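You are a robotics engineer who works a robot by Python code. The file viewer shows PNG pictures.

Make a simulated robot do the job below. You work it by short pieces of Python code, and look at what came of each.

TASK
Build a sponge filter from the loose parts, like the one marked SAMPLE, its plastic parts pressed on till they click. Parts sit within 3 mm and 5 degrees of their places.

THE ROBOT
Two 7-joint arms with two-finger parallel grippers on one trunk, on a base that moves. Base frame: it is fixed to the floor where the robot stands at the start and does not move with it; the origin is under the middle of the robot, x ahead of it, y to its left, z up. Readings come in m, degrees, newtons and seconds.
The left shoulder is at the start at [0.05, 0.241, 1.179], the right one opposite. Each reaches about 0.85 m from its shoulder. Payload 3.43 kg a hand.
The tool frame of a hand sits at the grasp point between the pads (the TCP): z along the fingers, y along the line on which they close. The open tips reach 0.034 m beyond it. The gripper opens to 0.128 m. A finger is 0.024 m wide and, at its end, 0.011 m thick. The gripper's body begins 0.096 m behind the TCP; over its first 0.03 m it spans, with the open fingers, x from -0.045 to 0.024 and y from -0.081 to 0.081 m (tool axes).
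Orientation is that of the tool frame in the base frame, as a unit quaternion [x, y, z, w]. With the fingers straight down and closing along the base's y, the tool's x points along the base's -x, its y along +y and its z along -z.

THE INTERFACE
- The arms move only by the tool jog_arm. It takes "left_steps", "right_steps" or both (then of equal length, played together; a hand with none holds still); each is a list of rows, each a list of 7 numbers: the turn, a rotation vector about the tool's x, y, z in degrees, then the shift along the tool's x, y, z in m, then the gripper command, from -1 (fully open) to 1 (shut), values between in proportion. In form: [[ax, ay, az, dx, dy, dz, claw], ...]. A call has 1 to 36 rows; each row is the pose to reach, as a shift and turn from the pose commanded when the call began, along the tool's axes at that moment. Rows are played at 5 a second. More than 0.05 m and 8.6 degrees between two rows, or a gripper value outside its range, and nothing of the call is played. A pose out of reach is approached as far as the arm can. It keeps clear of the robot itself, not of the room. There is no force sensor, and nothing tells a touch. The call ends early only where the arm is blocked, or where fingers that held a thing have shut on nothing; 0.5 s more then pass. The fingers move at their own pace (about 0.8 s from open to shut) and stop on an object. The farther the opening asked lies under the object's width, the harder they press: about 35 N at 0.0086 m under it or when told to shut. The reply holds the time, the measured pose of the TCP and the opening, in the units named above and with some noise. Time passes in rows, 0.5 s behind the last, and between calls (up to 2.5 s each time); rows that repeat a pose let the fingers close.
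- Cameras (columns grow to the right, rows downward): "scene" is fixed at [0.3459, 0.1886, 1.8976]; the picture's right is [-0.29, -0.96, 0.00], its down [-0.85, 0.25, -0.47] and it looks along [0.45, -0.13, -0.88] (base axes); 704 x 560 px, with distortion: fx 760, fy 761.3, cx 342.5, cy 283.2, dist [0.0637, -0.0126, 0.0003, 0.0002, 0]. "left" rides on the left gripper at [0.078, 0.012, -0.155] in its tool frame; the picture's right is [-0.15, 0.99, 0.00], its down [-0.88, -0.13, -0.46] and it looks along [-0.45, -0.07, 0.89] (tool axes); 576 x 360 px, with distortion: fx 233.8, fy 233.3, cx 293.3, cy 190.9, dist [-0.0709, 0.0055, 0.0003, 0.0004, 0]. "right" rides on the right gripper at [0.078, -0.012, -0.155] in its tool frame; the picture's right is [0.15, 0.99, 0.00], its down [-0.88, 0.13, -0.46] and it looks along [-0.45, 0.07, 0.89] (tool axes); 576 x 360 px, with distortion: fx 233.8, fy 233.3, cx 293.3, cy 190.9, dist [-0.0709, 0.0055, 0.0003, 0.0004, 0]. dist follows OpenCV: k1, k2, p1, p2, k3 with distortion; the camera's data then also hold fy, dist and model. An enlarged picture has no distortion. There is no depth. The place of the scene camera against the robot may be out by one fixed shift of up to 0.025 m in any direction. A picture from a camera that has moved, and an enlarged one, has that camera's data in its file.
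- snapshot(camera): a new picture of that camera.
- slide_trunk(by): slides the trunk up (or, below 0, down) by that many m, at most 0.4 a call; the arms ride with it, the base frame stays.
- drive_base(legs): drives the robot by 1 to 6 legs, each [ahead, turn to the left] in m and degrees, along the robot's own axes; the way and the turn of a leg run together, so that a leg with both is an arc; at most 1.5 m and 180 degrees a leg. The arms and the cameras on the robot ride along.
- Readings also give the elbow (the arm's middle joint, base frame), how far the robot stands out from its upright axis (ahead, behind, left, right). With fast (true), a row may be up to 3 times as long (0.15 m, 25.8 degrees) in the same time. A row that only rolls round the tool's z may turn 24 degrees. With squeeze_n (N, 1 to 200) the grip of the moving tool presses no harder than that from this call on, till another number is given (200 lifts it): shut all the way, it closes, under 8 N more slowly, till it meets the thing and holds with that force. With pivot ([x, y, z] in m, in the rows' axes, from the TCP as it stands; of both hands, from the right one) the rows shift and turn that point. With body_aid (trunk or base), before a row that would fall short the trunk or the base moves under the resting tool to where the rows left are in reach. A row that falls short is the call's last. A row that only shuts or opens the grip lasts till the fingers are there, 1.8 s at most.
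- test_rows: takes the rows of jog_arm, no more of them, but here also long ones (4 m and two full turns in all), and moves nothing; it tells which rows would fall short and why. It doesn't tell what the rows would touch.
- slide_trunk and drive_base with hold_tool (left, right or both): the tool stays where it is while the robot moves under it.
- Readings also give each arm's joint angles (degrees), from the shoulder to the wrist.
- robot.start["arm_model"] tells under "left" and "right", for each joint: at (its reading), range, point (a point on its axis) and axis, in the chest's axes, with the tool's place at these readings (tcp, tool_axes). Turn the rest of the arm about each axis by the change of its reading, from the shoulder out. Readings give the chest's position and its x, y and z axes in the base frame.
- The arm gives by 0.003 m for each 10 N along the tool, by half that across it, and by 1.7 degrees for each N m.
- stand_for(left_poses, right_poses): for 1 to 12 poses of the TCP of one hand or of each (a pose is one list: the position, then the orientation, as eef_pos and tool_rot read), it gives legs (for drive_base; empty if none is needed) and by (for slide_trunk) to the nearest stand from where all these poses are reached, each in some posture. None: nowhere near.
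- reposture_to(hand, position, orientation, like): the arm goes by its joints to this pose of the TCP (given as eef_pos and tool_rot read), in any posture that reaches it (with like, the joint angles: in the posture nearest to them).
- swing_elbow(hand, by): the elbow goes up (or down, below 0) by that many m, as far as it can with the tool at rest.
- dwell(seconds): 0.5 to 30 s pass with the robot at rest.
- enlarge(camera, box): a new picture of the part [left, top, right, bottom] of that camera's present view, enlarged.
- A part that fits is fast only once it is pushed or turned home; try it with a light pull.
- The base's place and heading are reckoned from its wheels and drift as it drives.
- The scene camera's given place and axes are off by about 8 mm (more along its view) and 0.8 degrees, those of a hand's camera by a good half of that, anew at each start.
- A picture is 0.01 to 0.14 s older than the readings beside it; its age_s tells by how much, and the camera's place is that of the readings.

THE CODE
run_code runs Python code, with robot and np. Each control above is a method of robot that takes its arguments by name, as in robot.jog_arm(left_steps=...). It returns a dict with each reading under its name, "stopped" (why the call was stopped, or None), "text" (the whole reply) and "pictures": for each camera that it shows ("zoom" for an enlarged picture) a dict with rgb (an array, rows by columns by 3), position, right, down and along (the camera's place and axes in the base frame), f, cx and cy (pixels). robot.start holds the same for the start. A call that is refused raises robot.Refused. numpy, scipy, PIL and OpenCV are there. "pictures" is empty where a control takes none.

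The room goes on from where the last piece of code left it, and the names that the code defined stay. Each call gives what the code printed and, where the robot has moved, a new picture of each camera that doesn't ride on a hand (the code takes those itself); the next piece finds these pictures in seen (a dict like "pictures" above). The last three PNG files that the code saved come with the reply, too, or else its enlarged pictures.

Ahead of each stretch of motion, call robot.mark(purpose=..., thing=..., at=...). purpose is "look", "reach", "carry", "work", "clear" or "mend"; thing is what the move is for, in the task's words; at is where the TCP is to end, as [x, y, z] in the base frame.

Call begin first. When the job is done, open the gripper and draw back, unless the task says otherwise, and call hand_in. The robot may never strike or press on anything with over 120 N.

Request:
begin()

```text
The code runs in /workdir/runs/start0.
time_s: 0.0
left_eef_pos: [0.3375, 0.4917, 1.1634]
left_tool_rot: [-0.001, 1.0, 0.0, 0.0]
left_width: 0.128
left_joint angles: [7.9, 113.4, 11.5, 95.5, 116.1, -106.0, 10.1]
left_elbow: [0.0528, 0.5242, 1.3086]
right_eef_pos: [0.477, -0.1729, 1.1194]
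right_tool_rot: [0.0, 1.0, 0.0, 0.0]
right_width: 0.1282
right_joint angles: [108.0, 34.6, -83.6, 87.8, -75.3, 106.8, -123.7]
right_elbow: [0.3027, -0.4005, 1.2659]
trunk travel left (down, up): [-0.351, 0.05]
robot x, y, heading: [-0.0015, -0.0028, 0.2]
stands out: [0.525, 0.28, 0.587, 0.466]
chest position: [0.0014, -0.0001, 1.1795]
chest axes: [[1.0, 0.0, 0.0], [0.0, 1.0, 0.0], [0.0, 0.0, 1.0]]
at 0 s; pictures: scene
```

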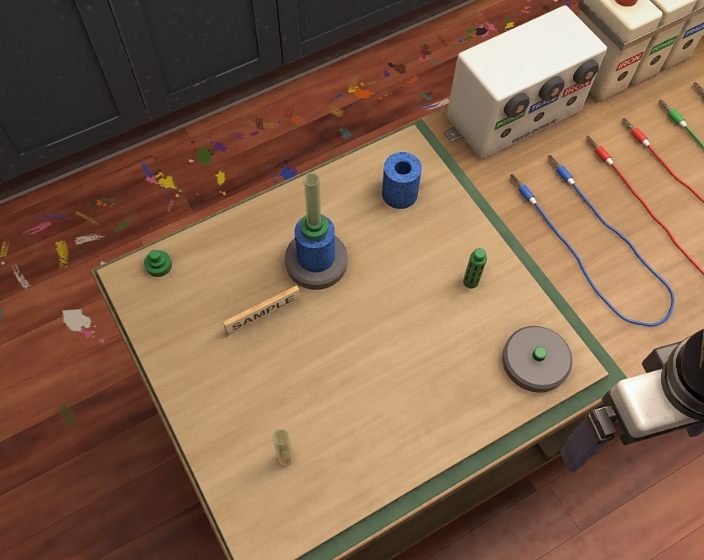

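```python
import cv2, json
from PIL import Image
print({k:(v if k not in('pictures',) else None) for k,v in robot.start.items()})
p=robot.start['pictures']['scene']
print({k:v for k,v in p.items() if k!='rgb'})
Z={}
for n,b in dict(sample=[260,160,380,300],strainer=[430,230,530,310],base=[480,310,590,400]).items():
    r=robot.enlarge(camera='scene',box=b); Z[n]=r['pictures']['zoom']
    print(n,{k:v for k,v in Z[n].items() if k!='rgb'},Z[n]['rgb'].shape)
```

```text
{'stopped': None, 'text': 'time_s: 0.0\nleft_eef_pos: [0.3375, 0.4917, 1.1634]\nleft_tool_rot: [-0.001, 1.0, 0.0, 0.0]\nleft_width: 0.128\nleft_joint angles: [7.9, 113.4, 11.5, 95.5, 116.1, -106.0, 10.1]\nleft_elbow: [0.0528, 0.5242, 1.3086]\nright_eef_pos: [0.477, -0.1729, 1.1194]\nright_tool_rot: [0.0, 1.0, 0.0, 0.0]\nright_width: 0.1282\nright_joint angles: [108.0, 34.6, -83.6, 87.8, -75.3, 106.8, -123.7]\nright_elbow: [0.3027, -0.4005, 1.2659]\ntrunk travel left (down, up): [-0.351, 0.05]\nrobot x, y, heading: [-0.0015, -0.0028, 0.2]\nstands out: [0.525, 0.28, 0.587, 0.466]\nchest position: [0.0014, -0.0001, 1.1795]\nchest axes: [[1.0, 0.0, 0.0], [0.0, 1.0, 0.0], [0.0, 0.0, 1.0]]', 'time_s': 0.0, 'left_eef_pos': [0.3375, 0.4917, 1.1634], 'left_tool_rot': [-0.001, 1.0, 0.0, 0.0], 'left_width': 0.128, 'left_joint angles': [7.9, 113.4, 11.5, 95.5, 116.1, -106.0, 10.1], 'left_elbow': [0.0528, 0.5242, 1.3086], 'right_eef_pos': [0.477, -0.1729, 1.1194], 'right_tool_rot': [0.0, 1.0, 0.0, 0.0], 'right_width': 0.1282, 'right_joint angles': [108.0, 34.6, -83.6, 87.8, -75.3, 106.8, -123.7], 'right_elbow': [0.3027, -0.4005, 1.2659], 'trunk travel left (down, up)': [-0.351, 0.05], 'robot x, y, heading': [-0.0015, -0.0028, 0.2], 'stands out': [0.525, 0.28, 0.587, 0.466], 'chest position': [0.0014, -0.0001, 1.1795], 'chest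 axes': [[1.0, 0.0, 0.0], [0.0, 1.0, 0.0], [0.0, 0.0, 1.0]], 'pictures': None, 'arm_model': {'left': {'at': [7.87, 113.45, 11.46, 95.48, 116.07, -105.96, 10.05], 'range': [[-66.0, 170.0], [-23.0, 147.0], [-147.0, 147.0], [2.0, 144.0], [-164.0, 164.0], [-115.0, 115.0], [-172.0, 172.0]], 'point': [[0.05, 0.1768, 0.0], [0.05, 0.2412, 0.0], [0.0449, 0.3265, 0.0367], [0.052, 0.524, 0.1285], [0.1436, 0.5261, 0.1634], [0.3368, 0.4922, 0.2196], [0.3368, 0.4922, 0.1646]], 'axis': [[0.0, -1.0, 0.0], [0.9906, 0.0, 0.1369], [0.0545, -0.9174, -0.3942], [0.3198, 0.39, -0.8635], [-0.9468, 0.1663, -0.2755], [-0.1731, -0.9849, 0.0001], [-0.0006, 0.0002, 1.0]], 'slides': [False, False, False, False, False, False, False], 'tcp': [0.3369, 0.4921, -0.0164], 'tool_axes': [[-1.0, -0.0015, -0.0006], [-0.0015, 1.0, -0.0002], [0.0006, -0.0002, -1.0]]}, 'right': {'at': [108.0, 34.59, -83.63, 87.84, -75.26, 106.79, -123.69], 'range': [[-66.0, 170.0], [-23.0, 147.0], [-147.0, 147.0], [2.0, 144.0], [-164.0, 164.0], [-115.0, 115.0], [-172.0, 172.0]], 'point': [[0.05, -0.1767, 0.0], [0.05, -0.2411, 0.0], [0.1228, -0.2939, 0.0237], [0.3028, -0.4008, 0.0845], [0.3691, -0.3363, 0.1171], [0.4775, -0.1739, 0.1761], [0.4775, -0.1738, 0.1211]], 'axis': [[0.0, -1.0, 0.0], [0.309, 0.0, -0.9511], [0.783, -0.5676, 0.2544], [-0.367, -0.0914, 0.9257], [0.5314, 0.7962, 0.2892], [-0.8317, 0.5552, -0.0001], [0.0004, 0.0003, -1.0]], 'slides': [False, False, False, False, False, False, False], 'tcp': [0.4775, -0.1738, -0.0599], 'tool_axes': [[-1.0, 0.0006, -0.0004], [0.0006, 1.0, 0.0003], [0.0004, 0.0003, -1.0]]}}}
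{'position': array([0.3459, 0.1886, 1.8976]), 'right': array([-0.2861, -0.9582,  0.    ]), 'down': array([-0.8453,  0.2524, -0.4709]), 'along': array([ 0.4512, -0.1347, -0.8822]), 'f': 760.0, 'cx': 342.5, 'cy': 283.2, 'fy': 761.3, 'dist': array([ 0.0637, -0.0126,  0.0003,  0.0002,  0.    ]), 'model': 'radial', 'age_s': 0.071}
sample {'position': array([0.3459, 0.1886, 1.8976]), 'right': array([-0.2861, -0.9582,  0.    ]), 'down': array([-0.8453,  0.2524, -0.4709]), 'along': array([ 0.4512, -0.1347, -0.8822]), 'f': 3066.3, 'cx': 442.5, 'cy': 495.5, 'age_s': 0.071} (563, 704, 3)
strainer {'position': array([0.3459, 0.1886, 1.8976]), 'right': array([-0.2861, -0.9582,  0.    ]), 'down': array([-0.8453,  0.2524, -0.4709]), 'along': array([ 0.4512, -0.1347, -0.8822]), 'f': 5366.1, 'cx': -615.8, 'cy': 374.4, 'age_s': 0.071} (563, 704, 3)
base {'position': array([0.3459, 0.1886, 1.8976]), 'right': array([-0.2861, -0.9582,  0.    ]), 'down': array([-0.8453,  0.2524, -0.4709]), 'along': array([ 0.4512, -0.1347, -0.8822]), 'f': 4778.6, 'cx': -851.6, 'cy': -167.1, 'age_s': 0.071} (563, 704, 3)
at 0 s; pictures: 002_zoom.png, 003_zoom.png, 004_zoom.png
```

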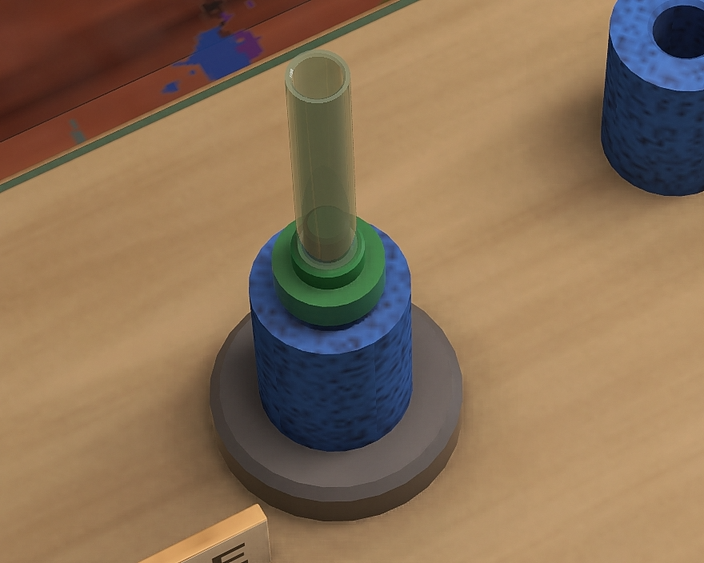

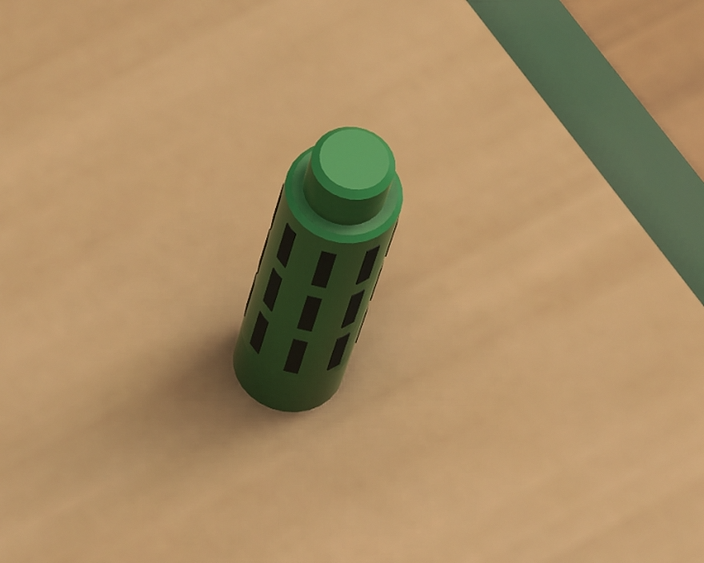

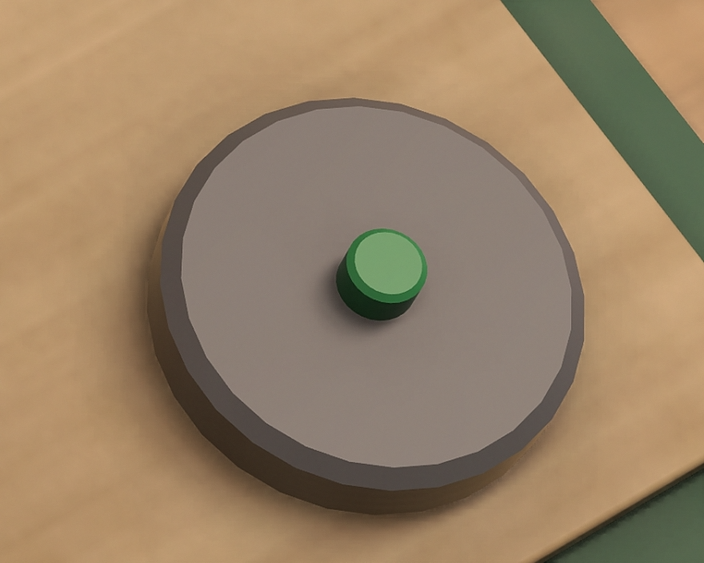

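```python
for n,b in dict(sponge=[350,140,450,220],cap=[110,225,210,305],tube=[235,410,335,490]).items():
    r=robot.enlarge(camera='scene',box=b); Z[n]=r['pictures']['zoom']
    print(n,{k:v for k,v in Z[n].items() if k!='rgb'},Z[n]['rgb'].shape)
```

```text
sponge {'position': array([0.3459, 0.1886, 1.8976]), 'right': array([-0.2861, -0.9582,  0.    ]), 'down': array([-0.8453,  0.2524, -0.4709]), 'along': array([ 0.4512, -0.1347, -0.8822]), 'f': 5361.7, 'cx': -53.1, 'cy': 1007.1, 'age_s': 0.071} (563, 704, 3)
cap {'position': array([0.3459, 0.1886, 1.8976]), 'right': array([-0.2861, -0.9582,  0.    ]), 'down': array([-0.8453,  0.2524, -0.4709]), 'along': array([ 0.4512, -0.1347, -0.8822]), 'f': 5371.6, 'cx': 1636.3, 'cy': 409.4, 'age_s': 0.071} (563, 704, 3)
tube {'position': array([0.3459, 0.1886, 1.8976]), 'right': array([-0.2861, -0.9582,  0.    ]), 'down': array([-0.8453,  0.2524, -0.4709]), 'along': array([ 0.4512, -0.1347, -0.8822]), 'f': 5366.1, 'cx': 756.4, 'cy': -889.3, 'age_s': 0.071} (563, 704, 3)
at 0 s; pictures: 005_zoom.png, 006_zoom.png, 007_zoom.png
```

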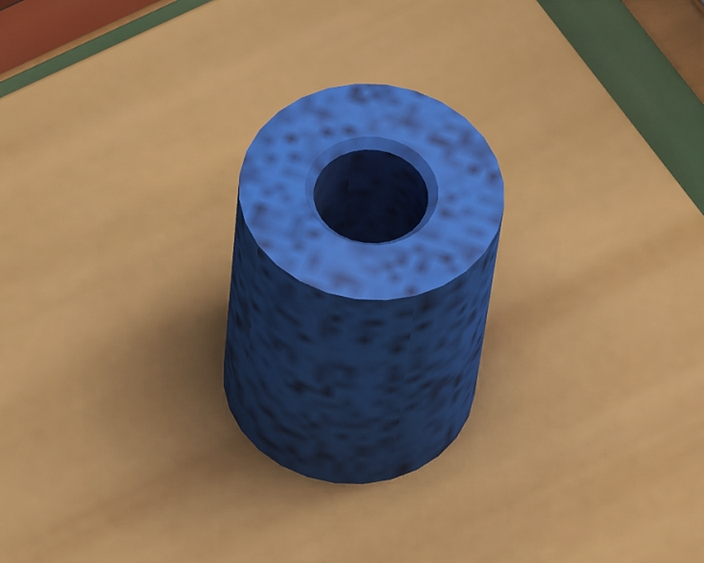

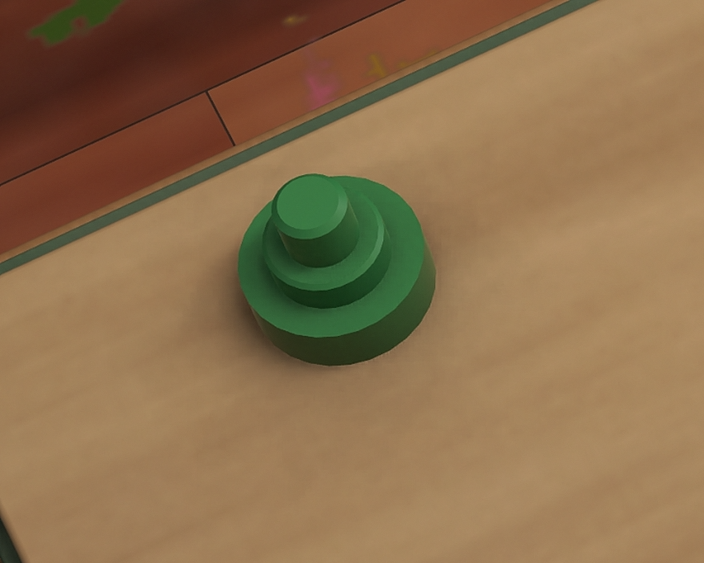

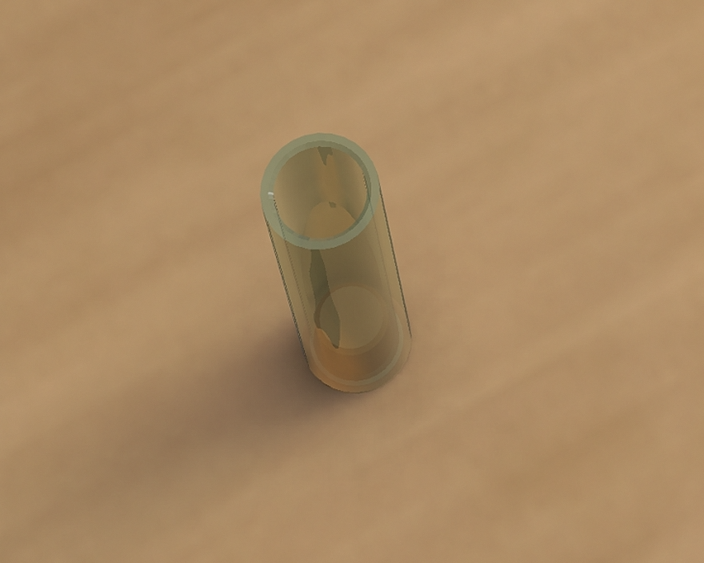

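```python
H0={}
for c in ('left','right'):
    H0[c]=robot.snapshot(camera=c)['pictures'][c]
    print({k:v for k,v in H0[c].items() if k!='rgb'})
    Image.fromarray(H0[c]['rgb']).resize((1152,720),Image.LANCZOS).save(f'h0_{c}.png')
```

```text
{'position': array([0.259 , 0.5039, 1.3198]), 'right': array([0.1452, 0.9894, 0.0014]), 'down': array([ 0.8805, -0.1298,  0.4559]), 'along': array([ 0.4513, -0.065 , -0.89  ]), 'f': 233.8, 'cx': 293.3, 'cy': 190.9, 'fy': 233.3, 'dist': array([-0.0709,  0.0055,  0.0003,  0.0004,  0.    ]), 'model': 'radial', 'age_s': 0.028}
{'position': array([ 0.4001, -0.1843,  1.276 ]), 'right': array([-1.462e-01,  9.892e-01,  9.000e-04]), 'down': array([0.8804, 0.1297, 0.4561]), 'along': array([ 0.451 ,  0.0675, -0.8899]), 'f': 233.8, 'cx': 293.3, 'cy': 190.9, 'fy': 233.3, 'dist': array([-0.0709,  0.0055,  0.0003,  0.0004,  0.    ]), 'model': 'radial', 'age_s': 0.027}
at 0 s; pictures: h0_left.png, h0_right.png
```

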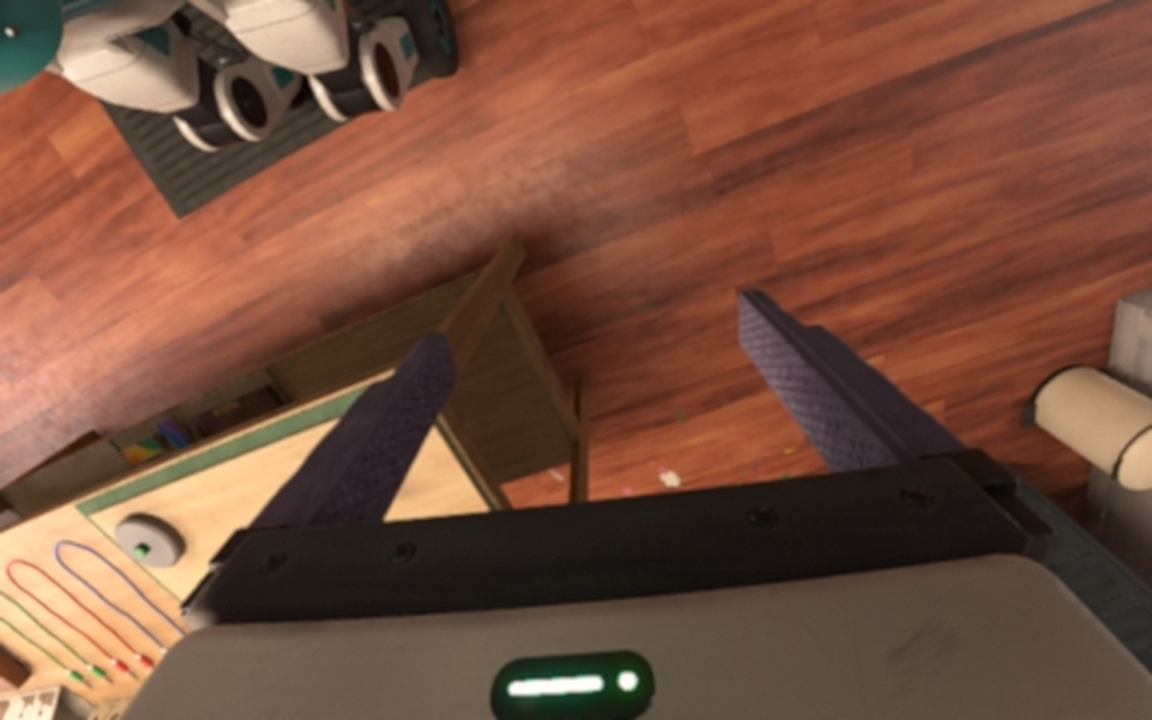

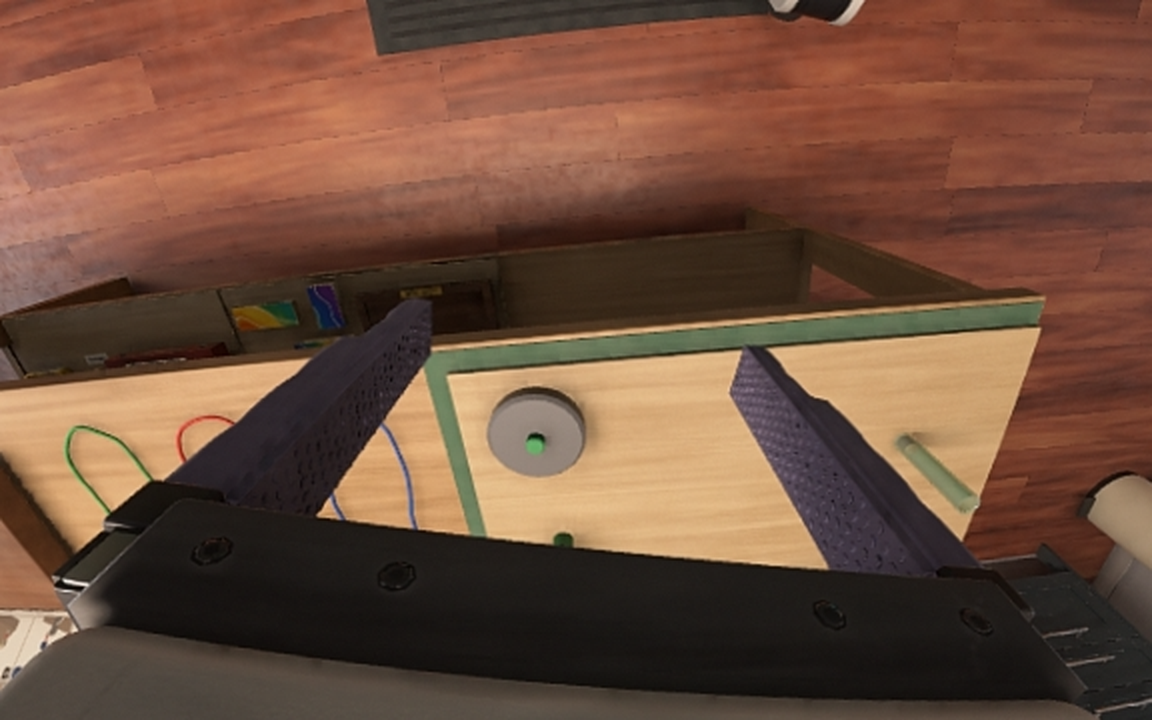

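```python
from scipy.spatial.transform import Rotation as Rot
from scipy.optimize import least_squares
np.set_printoptions(precision=4,suppress=True,linewidth=160)
def Kd(p):
    K=np.array([[p['f'],0,p['cx']],[0,p.get('fy',p['f']),p['cy']],[0,0,1.]])
    d=np.array(p['dist'],float) if 'dist' in p and p['dist'] is not None else np.zeros(5)
    return K,d
def Rcam(p):
    M=np.array([p['right'],p['down'],p['along']],float)
    u,s,vt=np.linalg.svd(M); return u@vt
def ray(p,uv):
    K,d=Kd(p)
    n=cv2.undistortPoints(np.array([[uv]],float),K,d)[0,0]
    v=Rcam(p).T@np.array([n[0],n[1],1.]); return np.array(p['position'],float),v/np.linalg.norm(v)
def onz(p,uv,z):
    o,v=ray(p,uv); return o+v*(z-o[2])/v[2]
def proj(p,X):
    X=np.atleast_2d(np.array(X,float)); K,d=Kd(p)
    Xc=(X-np.array(p['position']))@Rcam(p).T
    return cv2.projectPoints(Xc,np.zeros(3),np.zeros(3),K,d)[0][:,0]
def tri(obs):
    A=np.zeros((3,3));b=np.zeros(3);rs=[]
    for p,uv in obs:
        o,v=ray(p,uv);P=np.eye(3)-np.outer(v,v);A+=P;b+=P@o;rs.append((o,P))
    X=np.linalg.solve(A,b); return X,[round(float(np.linalg.norm(P@(X-o))),4) for o,P in rs]
def zoom(cam,box):
    return robot.enlarge(camera=cam,box=[int(round(b)) for b in box])['pictures']['zoom']
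Z['r_base']=zoom('right',[220,185,316,245])
Z['r_tube']=zoom('right',[420,205,516,265])
Z['l_base']=zoom('left',[26,240,122,300])
for k in ('r_base','r_tube','l_base'): print({a:v for a,v in Z[k].items() if a!='rgb'},Z[k]['rgb'].shape)
```

```text
{'position': array([ 0.4001, -0.1843,  1.276 ]), 'right': array([-0.1462,  0.9892,  0.0009]), 'down': array([0.8804, 0.1297, 0.4561]), 'along': array([ 0.451 ,  0.0675, -0.8899]), 'f': 1378.6, 'cx': 439.3, 'cy': 35.1, 'age_s': 0.027} (358, 576, 3)
{'position': array([ 0.4001, -0.1843,  1.276 ]), 'right': array([-0.1462,  0.9892,  0.0009]), 'down': array([0.8804, 0.1297, 0.4561]), 'along': array([ 0.451 ,  0.0675, -0.8899]), 'f': 1211.2, 'cx': -670.6, 'cy': -66.0, 'age_s': 0.027} (358, 576, 3)
{'position': array([0.259 , 0.5039, 1.3198]), 'right': array([0.1452, 0.9894, 0.0014]), 'down': array([ 0.8805, -0.1298,  0.4559]), 'along': array([ 0.4513, -0.065 , -0.89  ]), 'f': 1081.8, 'cx': 1404.5, 'cy': -226.5, 'age_s': 0.028} (358, 576, 3)
at 0 s; pictures: 010_zoom.png, 011_zoom.png, 012_zoom.png
```

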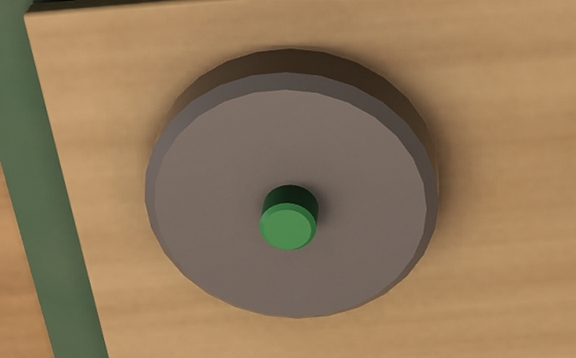

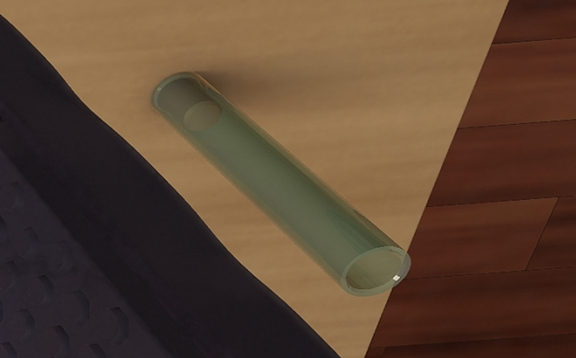

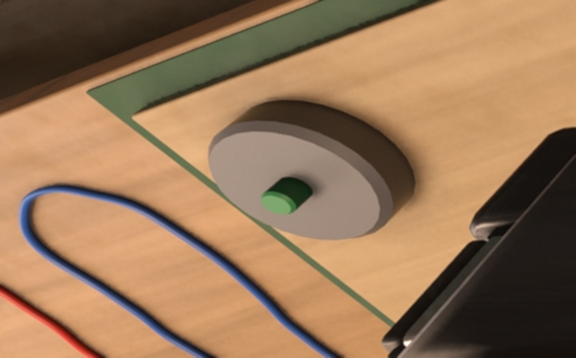

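```python
S0=robot.start['pictures']['scene']
print('peg all',tri([(Z['base'],(388.5,263)),(Z['r_base'],(287.5,229)),(Z['l_base'],(277,204))]))
print('peg s,r',tri([(Z['base'],(388.5,263)),(Z['r_base'],(287.5,229))]))
print('peg l,r',tri([(Z['r_base'],(287.5,229)),(Z['l_base'],(277,204))]))
print('tube top',tri([(Z['tube'],(320,190.5)),(Z['r_tube'],(375.5,271))]))
print('tube bot',tri([(Z['tube'],(359,340)),(Z['r_tube'],(178,94))]))
print('corner',tri([(Z['r_base'],(27,14)),(Z['l_base'],(132,118)),(S0,(608,375))]))
print('corner lr',tri([(Z['r_base'],(27,14)),(Z['l_base'],(132,118))]))
```

```text
peg all (array([ 0.6685, -0.2   ,  0.8899]), [0.0063, 0.0081, 0.0118])
peg s,r (array([ 0.6668, -0.1962,  0.9063]), [0.0023, 0.0023])
peg l,r (array([ 0.6636, -0.1959,  0.8917]), [0.0094, 0.0094])
tube top (array([0.6255, 0.1847, 0.9826]), [0.0055, 0.0055])
tube bot (array([0.6261, 0.184 , 0.8832]), [0.0054, 0.0054])
corner (array([ 0.6215, -0.2956,  0.8523]), [0.0061, 0.0094, 0.0042])
corner lr (array([ 0.6179, -0.2927,  0.8544]), [0.0075, 0.0075])
at 0 s; pictures: none, as the robot has not moved
```

```python
zt=0.872
def stack(p,uvb,uvt,zb):
    B=onz(p,uvb,zb)
    r=least_squares(lambda h:proj(p,B+[0,0,h[0]])[0]-uvt,[0.05]); return B,r.x[0],r.fun
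def diam(p,X,px): return px/p['f']*((np.array(X)-p['position'])@Rcam(p)[2])
B,h,e=stack(Z['strainer'],(288,361),(354,159),zt);print('strainer',B,h,e,diam(Z['strainer'],B,108),diam(Z['strainer'],B+[0,0,h],84))
B,h,e=stack(Z['sponge'],(349,377),(371,191),zt);print('sponge',B,h,e,diam(Z['sponge'],B+[0,0,h],265),diam(Z['sponge'],B+[0,0,h],114),diam(Z['sponge'],B+[0,0,h],132))
B,h,e=stack(Z['cap'],(342,284),(309,202),zt);print('cap',B,h,e,diam(Z['cap'],B,186),diam(Z['cap'],B+[0,0,h],76))
B,h,e=stack(Z['tube'],(359,340),(320,190.5),zt);print('tube',B,h,e,diam(Z['tube'],B+[0,0,h],118))
B,h,e=stack(Z['sample'],(336,410),(318,77),zt);print('sample',B,h,e)
for uv in [(93,270),(416,124),(608,375),(225,333),(299,303)]: print(uv,onz(S0,uv,zt))
print('table edge',onz(H0['right'],(1043/2,297/2),0.86),onz(H0['right'],(430/2,350/2),0.86))
print('robot base front',onz(H0['right'],(378/2,53/2),0.25),onz(H0['left'],(180/2,217/2),0.25),onz(H0['left'],(455/2,75/2),0.2),tri([(H0['right'],(378/2,53/2)),(H0['left'],(180/2,217/2))]))
print('leg foot',tri([(H0['right'],(748/2,210/2)),(H0['left'],(515/2,236/2))]))
Z['r_f1']=zoom('right',[150,135,246,195]);Z['r_f2']=zoom('right',[340,160,436,220]); Z['l_rob']=zoom('left',[0,0,288,180])
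```

```text
strainer [ 0.8175 -0.1568  0.872 ] 0.08684494509985816 [-2.3319 -0.7323] 0.023429249498004845 0.017023448897276697
sponge [ 1.0022 -0.1044  0.872 ] 0.07112645418474543 [-0.5782 -0.0666] 0.058203257043392624 0.025038382275270787 0.028991811055576702
cap [0.9815 0.2949 0.872 ] 0.03520974066355637 [-2.0779  0.8987] 0.04076347903949835 0.01621656857891867
tube [0.6347 0.1825 0.872 ] 0.09874156833147099 [ 2.5083 -0.6098] 0.02086362130537144
sample [0.9179 0.0606 0.872 ] 0.2166595611782756 [-2.5896  0.1602]
(93, 270) [1.002  0.3922 0.872 ]
(416, 124) [ 1.1306 -0.1773  0.872 ]
(608, 375) [ 0.6203 -0.2883  0.872 ]
(225, 333) [0.8404 0.2219 0.872 ]
(299, 303) [0.8568 0.1045 0.872 ]
table edge [0.4529 0.2763 0.86  ] [ 0.5987 -0.3087  0.86  ]
robot base front [ 0.2874 -0.5974  0.25  ] [ 0.2411 -0.4396  0.25  ] [0.0789 0.2562 0.2   ] (array([ 0.2428, -0.7357, -0.0886]), [0.0075, 0.0075])
leg foot (array([ 0.4731,  0.2713, -0.0502]), [0.0139, 0.0139])
at 0 s; pictures: 013_zoom.png, 014_zoom.png, 015_zoom.png
```

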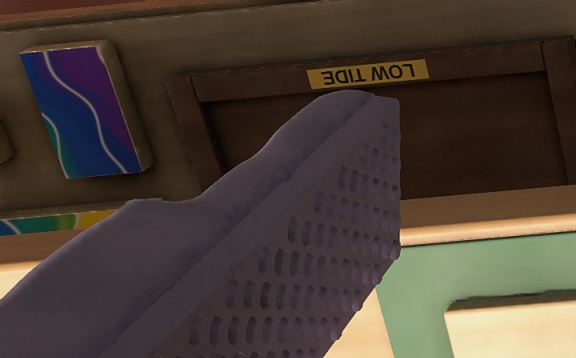

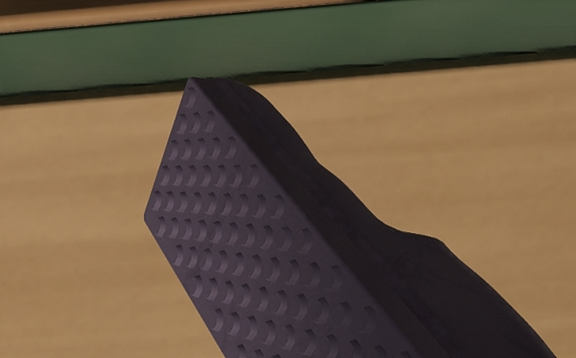

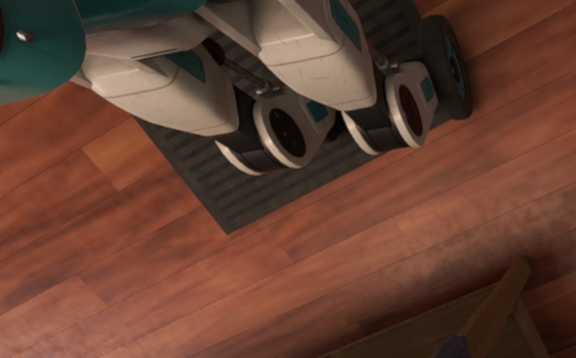

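```python
def ony(p,uv,y):
    o,v=ray(p,uv); return o+v*(y-o[1])/v[1]
L=Z['l_rob']
for n,uv,ys in [('teal',(0,103),(0,.1)),('teal2',(60,90),(0,.1)),('rknee',(232,135),(-.1,-.05)),('lknee',(365,110),(.1,.15)),('rfoot',(250,175),(-.1,)),('lfoot',(375,155),(.1,)),('wheel',(460,118),(.2,.25))]:
    print(n,[ony(L,uv,y) for y in ys])
print(tri([(H0['right'],(410,11)),(L,(250,175))]))
def Rtool(yaw,tilt,flip=False):
    # fingers down, leaning 'tilt' deg towards heading 'yaw'
    R0=Rot.from_quat([0,1,0,0])
    R=Rot.from_euler('z',yaw,degrees=True)*Rot.from_euler('y',-tilt,degrees=True)*R0
    return R*Rot.from_euler('z',180,degrees=True) if flip else R
def pose(p,R): return [float(x) for x in list(p)+list(R.as_quat())]
for t in (0,20,30,45):
    r=robot.stand_for(left_poses=[pose([.975,.295,.905],Rtool(10,t)),pose([.667,-.196,1.1],Rtool(-45,t))],
        right_poses=[pose([.997,-.104,.93],Rtool(10,t)),pose([.667,-.196,.97],Rtool(10,t))])
    print(t,r['text'])
Z['r_under']=zoom('right',[230,80,530,200]); Z['l_under']=zoom('left',[60,100,320,262])
```

```text
teal [array([0.1213, 0.    , 0.9069]), array([0.1487, 0.1   , 0.9888])]
teal2 [array([0.1019, 0.    , 0.8509]), array([0.1331, 0.1   , 0.9439])]
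rknee [array([ 0.0945, -0.1   ,  0.5217]), array([ 0.1082, -0.05  ,  0.5878])]
lknee [array([0.0707, 0.1   , 0.4096]), array([0.094 , 0.15  , 0.5223])]
rfoot [array([ 0.1584, -0.1   ,  0.5246])]
lfoot [array([0.1501, 0.1   , 0.4328])]
wheel [array([0.0553, 0.2   , 0.0683]), array([0.0888, 0.25  , 0.2742])]
(array([0.2088, 0.0382, 0.6953]), [0.029, 0.029])
0 legs: None
by: None
20 legs: None
by: None
30 legs: None
by: None
45 legs: None
by: None
at 0 s; pictures: scene, 020_zoom.png, 021_zoom.png
```

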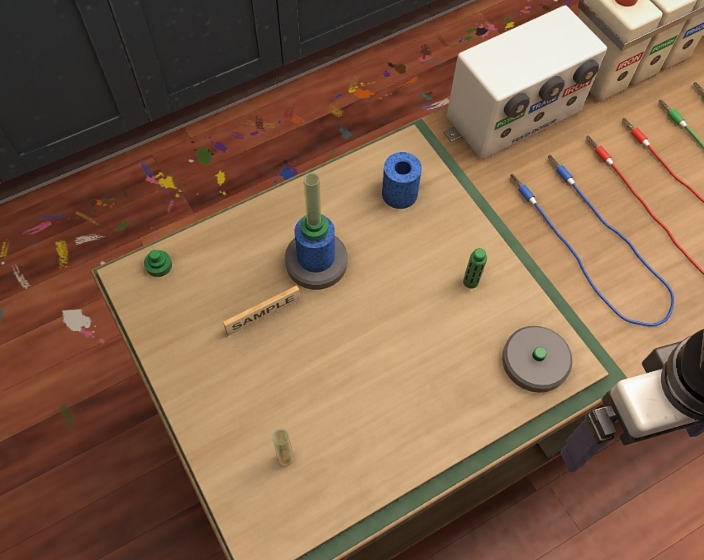

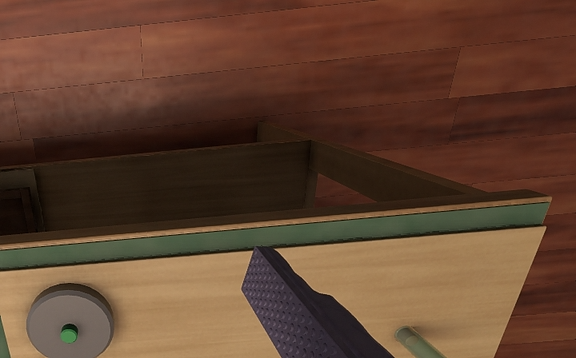

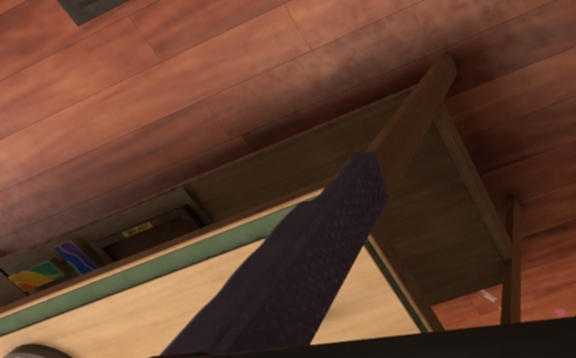

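```python
def sf(l=None,r=None):
    kw={}
    if l: kw['left_poses']=l
    if r: kw['right_poses']=r
    x=robot.stand_for(**kw); return x['legs'],x['by']
for t in (0,20,35,50):
    print(t)
    print(' strainer',sf(r=[pose([.812,-.157,.95],Rtool(10,t)),pose([.667,-.196,.97],Rtool(10,t))]))
    print(' sponge',sf(r=[pose([.997,-.104,.93],Rtool(10,t))]))
    print(' sponge+base',sf(r=[pose([.997,-.104,.93],Rtool(10,t)),pose([.667,-.196,.97],Rtool(10,t))]))
    print(' capL',sf(l=[pose([.975,.295,.905],Rtool(10,t))]))
    print(' tubeL+base',sf(l=[pose([.63,.183,.96],Rtool(0,t)),pose([.667,-.196,1.1],Rtool(-45,t))]))
    print(' tubeR+base',sf(r=[pose([.63,.183,.96],Rtool(40,t)),pose([.667,-.196,1.1],Rtool(10,t))]))
print(tri([(H0['right'],(410,11)),(L,(375,155))]))
print('shelf corner',tri([(Z['r_under'],(310,140)),(Z['l_under'],(414,87))]))
print('leg foot',tri([(Z['r_under'],(258,123)),(Z['l_under'],(447,54))]))
Z['r_rob']=zoom('right',[360,0,456,60])
```

```text
0
 strainer ([[0.0, -18.4], [0.2372, 0.0], [0.0, 33.4]], 0.0)
 sponge ([[0.0, -18.4], [0.2372, 0.0], [0.0, 78.4]], 0.0)
 sponge+base ([[0.0, -18.4], [0.2372, 0.0], [0.0, 78.4]], -0.1)
 capL ([[0.0, 53.1], [0.75, 0.0], [0.0, -113.1]], 0.0)
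 tubeL+base ([[0.0, -45.0], [0.3182, 0.0], [0.0, 45.0]], 0.0)
 tubeR+base ([[0.0, 26.6], [0.1677, 0.0], [0.0, -11.6]], 0.0)
20
 strainer ([[0.0, -18.4], [0.2372, 0.0], [0.0, 18.4]], 0.0)
 sponge ([[0.0, -18.4], [0.2372, 0.0], [0.0, 78.4]], 0.0)
 sponge+base ([[0.0, -18.4], [0.2372, 0.0], [0.0, 78.4]], -0.2)
 capL ([[0.0, 45.0], [0.2121, 0.0], [0.0, -105.0]], 0.0)
 tubeL+base ([[0.0, -45.0], [0.2121, 0.0], [0.0, 45.0]], 0.0)
 tubeR+base ([[0.0, 26.6], [0.1677, 0.0], [0.0, -26.6]], 0.0)
35
 strainer ([[0.15, 0.0]], 0.0)
 sponge ([[0.0, -18.4], [0.2372, 0.0], [0.0, 48.4]], 0.0)
 sponge+base ([[0.0, 26.6], [0.1677, 0.0], [0.0, 33.4]], 0.0)
 capL ([[0.0, -18.4], [0.2372, 0.0], [0.0, -11.6]], 0.0)
 tubeL+base ([[0.0, -26.6], [0.1677, 0.0], [0.0, 26.6]], 0.0)
 tubeR+base ([[0.0, 45.0], [0.1061, 0.0], [0.0, -45.0]], 0.0)
50
 strainer ([[0.15, 0.0]], 0.0)
 sponge ([[0.0, -18.4], [0.2372, 0.0], [0.0, 48.4]], 0.0)
 sponge+base ([[0.0, 26.6], [0.1677, 0.0], [0.0, 33.4]], 0.0)
 capL ([[0.0, -18.4], [0.2372, 0.0], [0.0, 3.4]], 0.0)
 tubeL+base ([[0.0, -45.0], [0.1061, 0.0], [0.0, 45.0]], 0.0)
 tubeR+base ([[0.075, 0.0]], 0.0)
(array([0.1664, 0.1227, 0.4761]), [0.0111, 0.0111])
shelf corner (array([0.4684, 0.2564, 0.3384]), [0.0087, 0.0087])
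leg foot (array([ 0.4748,  0.2709, -0.063 ]), [0.0107, 0.0107])
at 0 s; pictures: scene, 047_zoom.png
```

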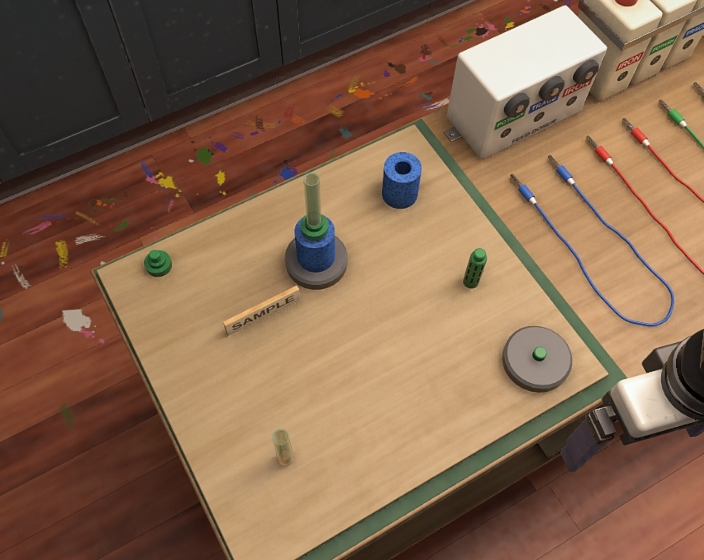

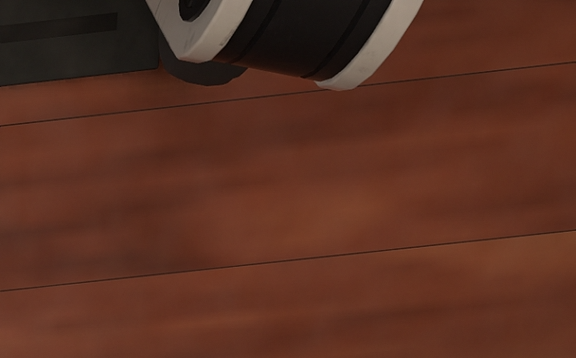

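```python
AM=robot.start['arm_model']
def fk(hand,q):
    m=AM[hand]; T=np.eye(4); pts=[]
    for i in range(7):
        a=np.array(m['axis'][i]);a=a/np.linalg.norm(a);p=np.array(m['point'][i])
        pts.append(T[:3,:3]@p+T[:3,3])
        R=Rot.from_rotvec(a*np.radians(q[i]-m['at'][i])).as_matrix()
        S=np.eye(4);S[:3,:3]=R;S[:3,3]=p-R@p;T=T@S
    return T[:3,:3]@np.array(m['tcp'])+T[:3,3],T[:3,:3]@np.array(m['tool_axes']).T,np.array(pts)
last=robot.start
def cur(hand,r=None):
    r=r or last; return np.array(r[hand+'_eef_pos']),Rot.from_quat(r[hand+'_tool_rot'])
def row(p0,R0,p,R,g):
    return [float(x) for x in list(np.degrees((R0.inv()*R).as_rotvec()))+list(R0.inv().apply(np.array(p)-p0))+[g]]
for hand,y in (('left',.241),('right',-.241)):
  p0,R0=cur(hand)
  for t in (0,30,45):
    xs=np.arange(0.58,0.92,0.01)
    r=robot.test_rows(**{hand+'_steps':[row(p0,R0,[x,y,0.905],Rtool(0,t),-1) for x in xs]})
    print(hand,t,r['text'][:700])
print(onz(Z['r_rob'],(205,85),0.1),onz(Z['r_rob'],(205,85),0.2),onz(Z['r_rob'],(340,90),0.476))
```

```text
left 0 left hand would fall short: row 1, 2, 3, 4, 5, 6, 7, 8, 9, 10, 11, 12, 13, 14, 15, 16, 17, 18, 19, 20, 21, 22, 23, 24, 25, 26, 27, 28, 29, 30, 31, 32, 33, 34, 35 (row 1: joint 1, 2 at its end (1 is at the shoulder); short by 0.05 m and 0.0 degrees; no clear posture reaches the last pose from here; it does with the base 0.45 m ahead and 0.0 to the left; with body_aid the robot looks for a place from which the rows are in reach)
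left 30 left hand would fall short: row 5, 6, 7, 8, 9, 10, 11, 12, 13, 14, 15, 16, 17, 18, 19, 20, 21, 22, 23, 24, 25, 26, 27, 28, 29, 30, 31, 32, 33, 34, 35 (row 5: joint 1, 2 at its end (1 is at the shoulder); short by 0.003 m and 0.0 degrees; no clear posture reaches the last pose from here; it does with the base 0.2 m ahead and 0.0 to the left; with body_aid the robot looks for a place from which the rows are in reach)
left 45 left hand would fall short: row 7, 8, 9, 10, 11, 12, 13, 14, 15, 16, 17, 18, 19, 20, 21, 22, 23, 24, 25, 26, 27, 28, 29, 30, 31, 32, 33, 34, 35 (row 7: joint 1, 2 at its end (1 is at the shoulder); short by 0.011 m and 0.0 degrees; no clear posture reaches the last pose from here; it does with the base 0.2 m ahead and 0.0 to the left; with body_aid the robot looks for a place from which the rows are in reach)
right 0 right hand would fall short: row 10, 11, 12, 13, 14, 15, 16, 17, 18, 19, 20, 21, 22, 23, 24, 25, 26, 27, 28, 29, 30, 31, 32, 33, 34, 35 (row 10: joint 7 at its end (1 is at the shoulder); short by 0.012 m and 0.0 degrees; no clear posture reaches the last pose from here; it does with the base 0.45 m ahead and 0.0 to the left; with body_aid the robot looks for a place from which the rows are in reach)
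right 30 right hand would fall short: row 21, 22, 23, 24, 25, 26, 27, 28, 29, 30, 31, 32, 33, 34, 35 (row 21: joint 7 at its end (1 is at the shoulder); short by 0.005 m and 0.0 degrees; no clear posture reaches the last pose from here; it does with the base 0.2 m ahead and 0.0 to the left; with body_aid the robot looks for a place from which the rows are in reach)
right 45 right hand would fall short: row 26, 27, 28, 29, 30, 31, 32, 33, 34, 35 (row 26: joint 7 at its end (1 is at the shoulder); short by 0.011 m and 0.0 degrees; no clear posture reaches the last pose from here; it does with the base 0.2 m ahead and 0.0 to the left; with body_aid the robot looks for a place from which the rows are in reach)
[0.0852 0.197  0.1   ] [0.112  0.1646 0.2   ] [0.1769 0.1514 0.476 ]
at 0 s; pictures: scene
```

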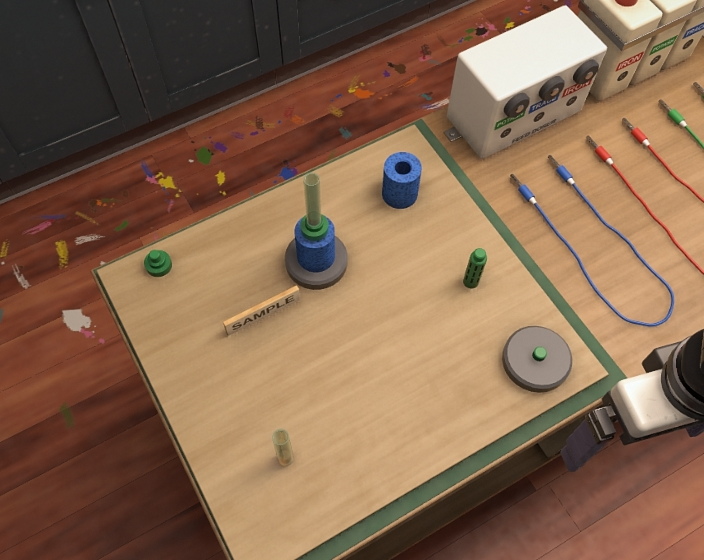

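```python
robot.mark(purpose='reach',thing='strainer (green slotted core) of the sponge filter',at=[0.745,-0.215,1.119])
last=robot.drive_base(legs=[[0.28,-4]])
print(last['text'],last['stopped'])
r=robot.snapshot(camera='right'); print(r['text'])
H1=r['pictures']['right']
Image.fromarray(H1['rgb']).resize((1152,720),Image.LANCZOS).save('h1.png')
```

```text
time_s: 6.1
left_eef_pos: [0.6024, 0.4634, 1.1626]
left_tool_rot: [0.03, 1.0, 0.0, 0.0]
left_width: 0.128
left_joint angles: [7.9, 113.4, 11.5, 95.5, 116.1, -106.0, 10.1]
left_elbow: [0.3204, 0.5108, 1.3077]
right_eef_pos: [0.7025, -0.2087, 1.1191]
right_tool_rot: [0.03, 1.0, 0.0, 0.0]
right_width: 0.1282
right_joint angles: [108.0, 34.6, -83.6, 87.8, -75.3, 106.8, -123.7]
right_elbow: [0.5124, -0.4256, 1.2623]
trunk travel left (down, up): [-0.351, 0.05]
robot x, y, heading: [0.2371, -0.0039, -3.5]
stands out: [0.525, 0.28, 0.587, 0.466]
chest position: [0.2361, -0.0058, 1.1791]
chest axes: [[0.9982, -0.06, 0.0], [0.06, 0.9982, 0.0], [0.0, 0.0, 1.0]]
stopped in leg 1: the robot was blocked (the scanner: something stands in the base's way); the commanded pose is now the measured one stopped in leg 1: the robot was blocked (the scanner: something stands in the base's way); the commanded pose is now the measured one
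taken
at 6 s; pictures: scene, h1.png
```

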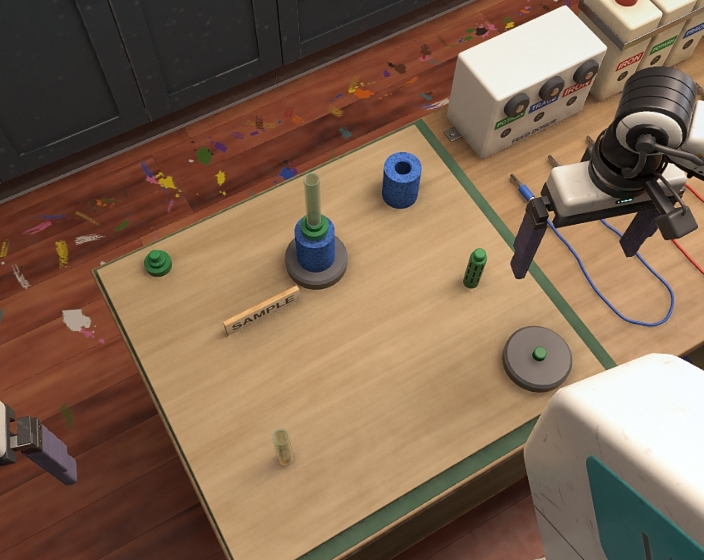

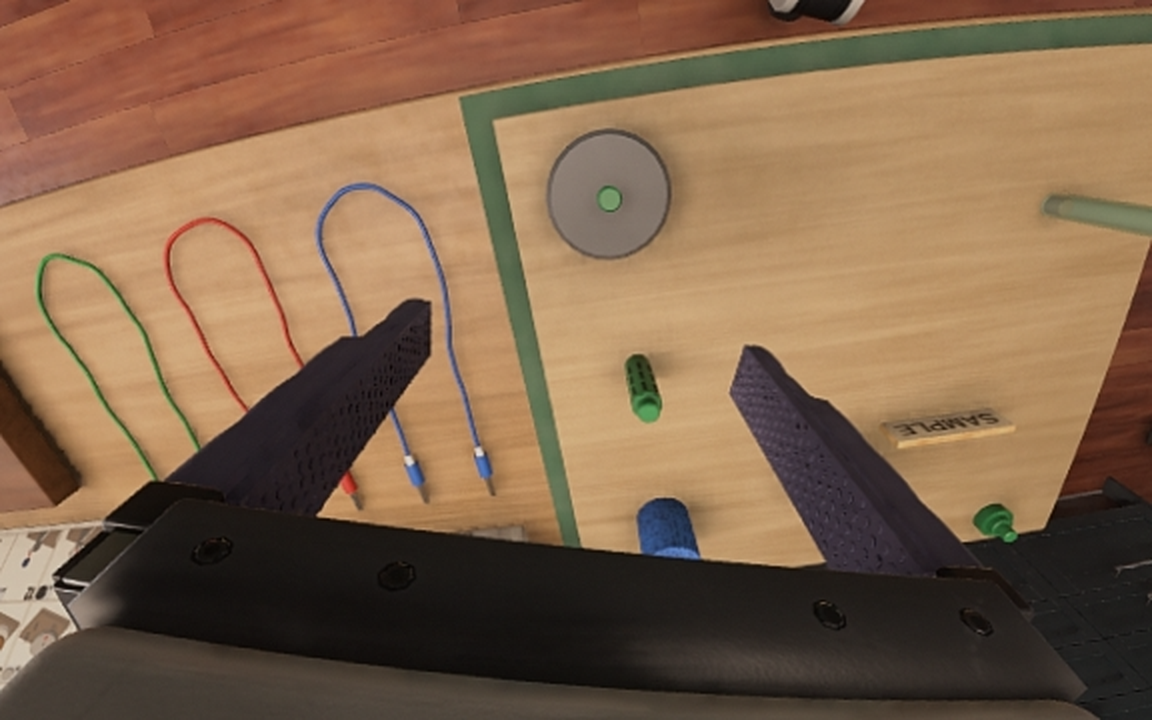

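```python
def zat(cam,full,X,w=96):
    uv=proj(full,X)[0]; W,Hh=full['rgb'].shape[1],full['rgb'].shape[0]; h=w*Hh/W
    l=np.clip(uv[0]-w/2,0,W-w); t=np.clip(uv[1]-h/2,0,Hh-h)
    return zoom(cam,[l,t,l+w,t+h])
def intool(p,pos,R):
    q=dict(p); q['position']=R.inv().apply(np.array(p['position'])-pos)
    for k in('right','down','along'): q[k]=R.inv().apply(p[k])
    return q
p0,R0=cur('right',robot.start); p1,R1=cur('right')
for pp,a,b in((H0['right'],p0,R0),(H1,p1,R1)):
    q=intool(pp,a,b);print(q['position'],q['right'],q['down'],q['along'])
for k,uvs,y in(('r_f1',[(399,99),(400,251)],-.0641),('r_f2',[(191,77),(144,218)],.0641)):
    q=intool(Z[k],p0,R0)
    print([ony(q,uv,y) for uv in uvs])
Z['1base']=zoom('right',[248,62,360,132]);Z['1str']=zoom('right',[274,164,370,224]);Z['1cap']=zoom('right',[450,230,546,290])
print([ (k,type(v)) for k,v in r.items()])
```

```text
[ 0.0769 -0.0114 -0.1566] [ 0.1462  0.9892 -0.0009] [-0.8804  0.1297 -0.4561] [-0.451   0.0675  0.8899]
[ 0.0777 -0.0107 -0.1567] [0.1459 0.9893 0.0004] [-0.8796  0.1299 -0.4576] [-0.4527  0.0664  0.8891]
[array([ 0.0133, -0.0641,  0.0216]), array([-0.0097, -0.0641,  0.0217])]
[array([0.0137, 0.0641, 0.0201]), array([-0.0094,  0.0641,  0.0204])]
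[('stopped', <class 'NoneType'>), ('text', <class 'str'>), ('taken', <class 'str'>), ('pictures', <class 'dict'>)]
at 6 s; pictures: 059_zoom.png, 060_zoom.png, 061_zoom.png
```

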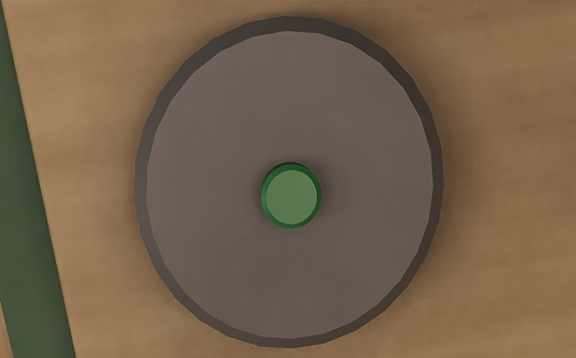

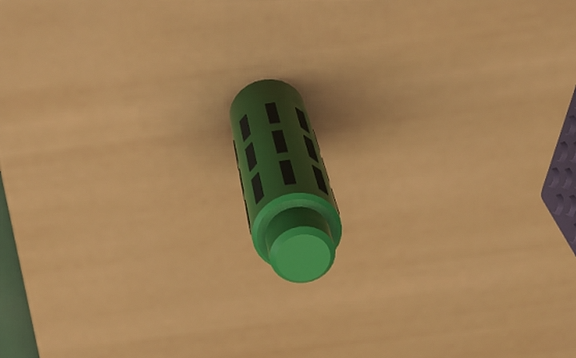

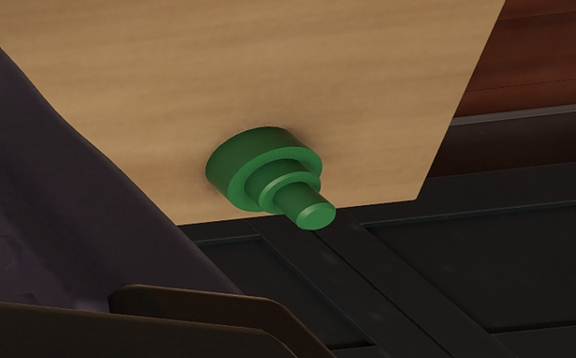

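```python
print('peg r0,r1',tri([(Z['r_base'],(287.5,229)),(Z['1base'],(291,196.5))]))
print('peg s,r1',tri([(Z['base'],(388.5,263)),(Z['1base'],(291,196.5))]))
print('str s,r1',tri([(Z['strainer'],(354,159)),(Z['1str'],(302.5,258))]))
print('cap s,r1',tri([(Z['cap'],(309,202)),(Z['1cap'],(317.5,217))]))
for z in (0.95,0.96,0.97): print(onz(Z['1str'],(302.5,258),z))
def gcmd(w): return float(np.clip(1-2*w/0.128,-1,1))
def test(hand,wps):
    p0,R0=cur(hand)
    print(robot.test_rows(**{hand+'_steps':[row(p0,R0,p,R,-1) for p,R in wps]})['text'][:600])
for yaw in (-3.5,-15,-30):
    R=Rtool(yaw,0)
    test('right',[([.812,-.155,1.02],R),([.812,-.155,.94],R),([.812,-.155,1.0],R),([.667,-.196,1.0],R),([.667,-.196,.94],R),([.667,-.196,1.05],R)])
for yaw in (10,0,-10):
  for t in (35,40,45):
    R=Rtool(yaw,t);print(yaw,t,end=' ')
    test('right',[([.667,-.196,1.05],Rtool(-3.5,0)),([.94,-.11,.99],R),([.997,-.104,.915],R),([.96,-.11,1.05],R),([.667,-.196,1.05],R),([.667,-.196,.93],R)])
```

```text
peg r0,r1 (array([ 0.6583, -0.1947,  0.9151]), [0.0003, 0.0003])
peg s,r1 (array([ 0.6607, -0.1938,  0.9209]), [0.0033, 0.0033])
str s,r1 (array([ 0.8074, -0.1515,  0.9719]), [0.003, 0.003])
cap s,r1 (array([0.9662, 0.2936, 0.9218]), [0.0051, 0.0051])
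[ 0.8169 -0.1468  0.95  ]
[ 0.811  -0.1489  0.96  ]
[ 0.8051 -0.151   0.97  ]
every row is in reach
every row is in reach
every row is in reach
10 35 every row is in reach
10 40 every row is in reach
10 45 every row is in reach
0 35 every row is in reach
0 40 every row is in reach
0 45 every row is in reach
-10 35 right hand would fall short: row 3 (row 3: the arm is stretched; short by 0.012 m and 0.0 degrees; another posture of the arm reaches the last pose; with body_aid the robot looks for a place from which the rows are in reach)
-10 40 every row is in reach
-10 45 every row is in reach
at 6 s; pictures: scene
```

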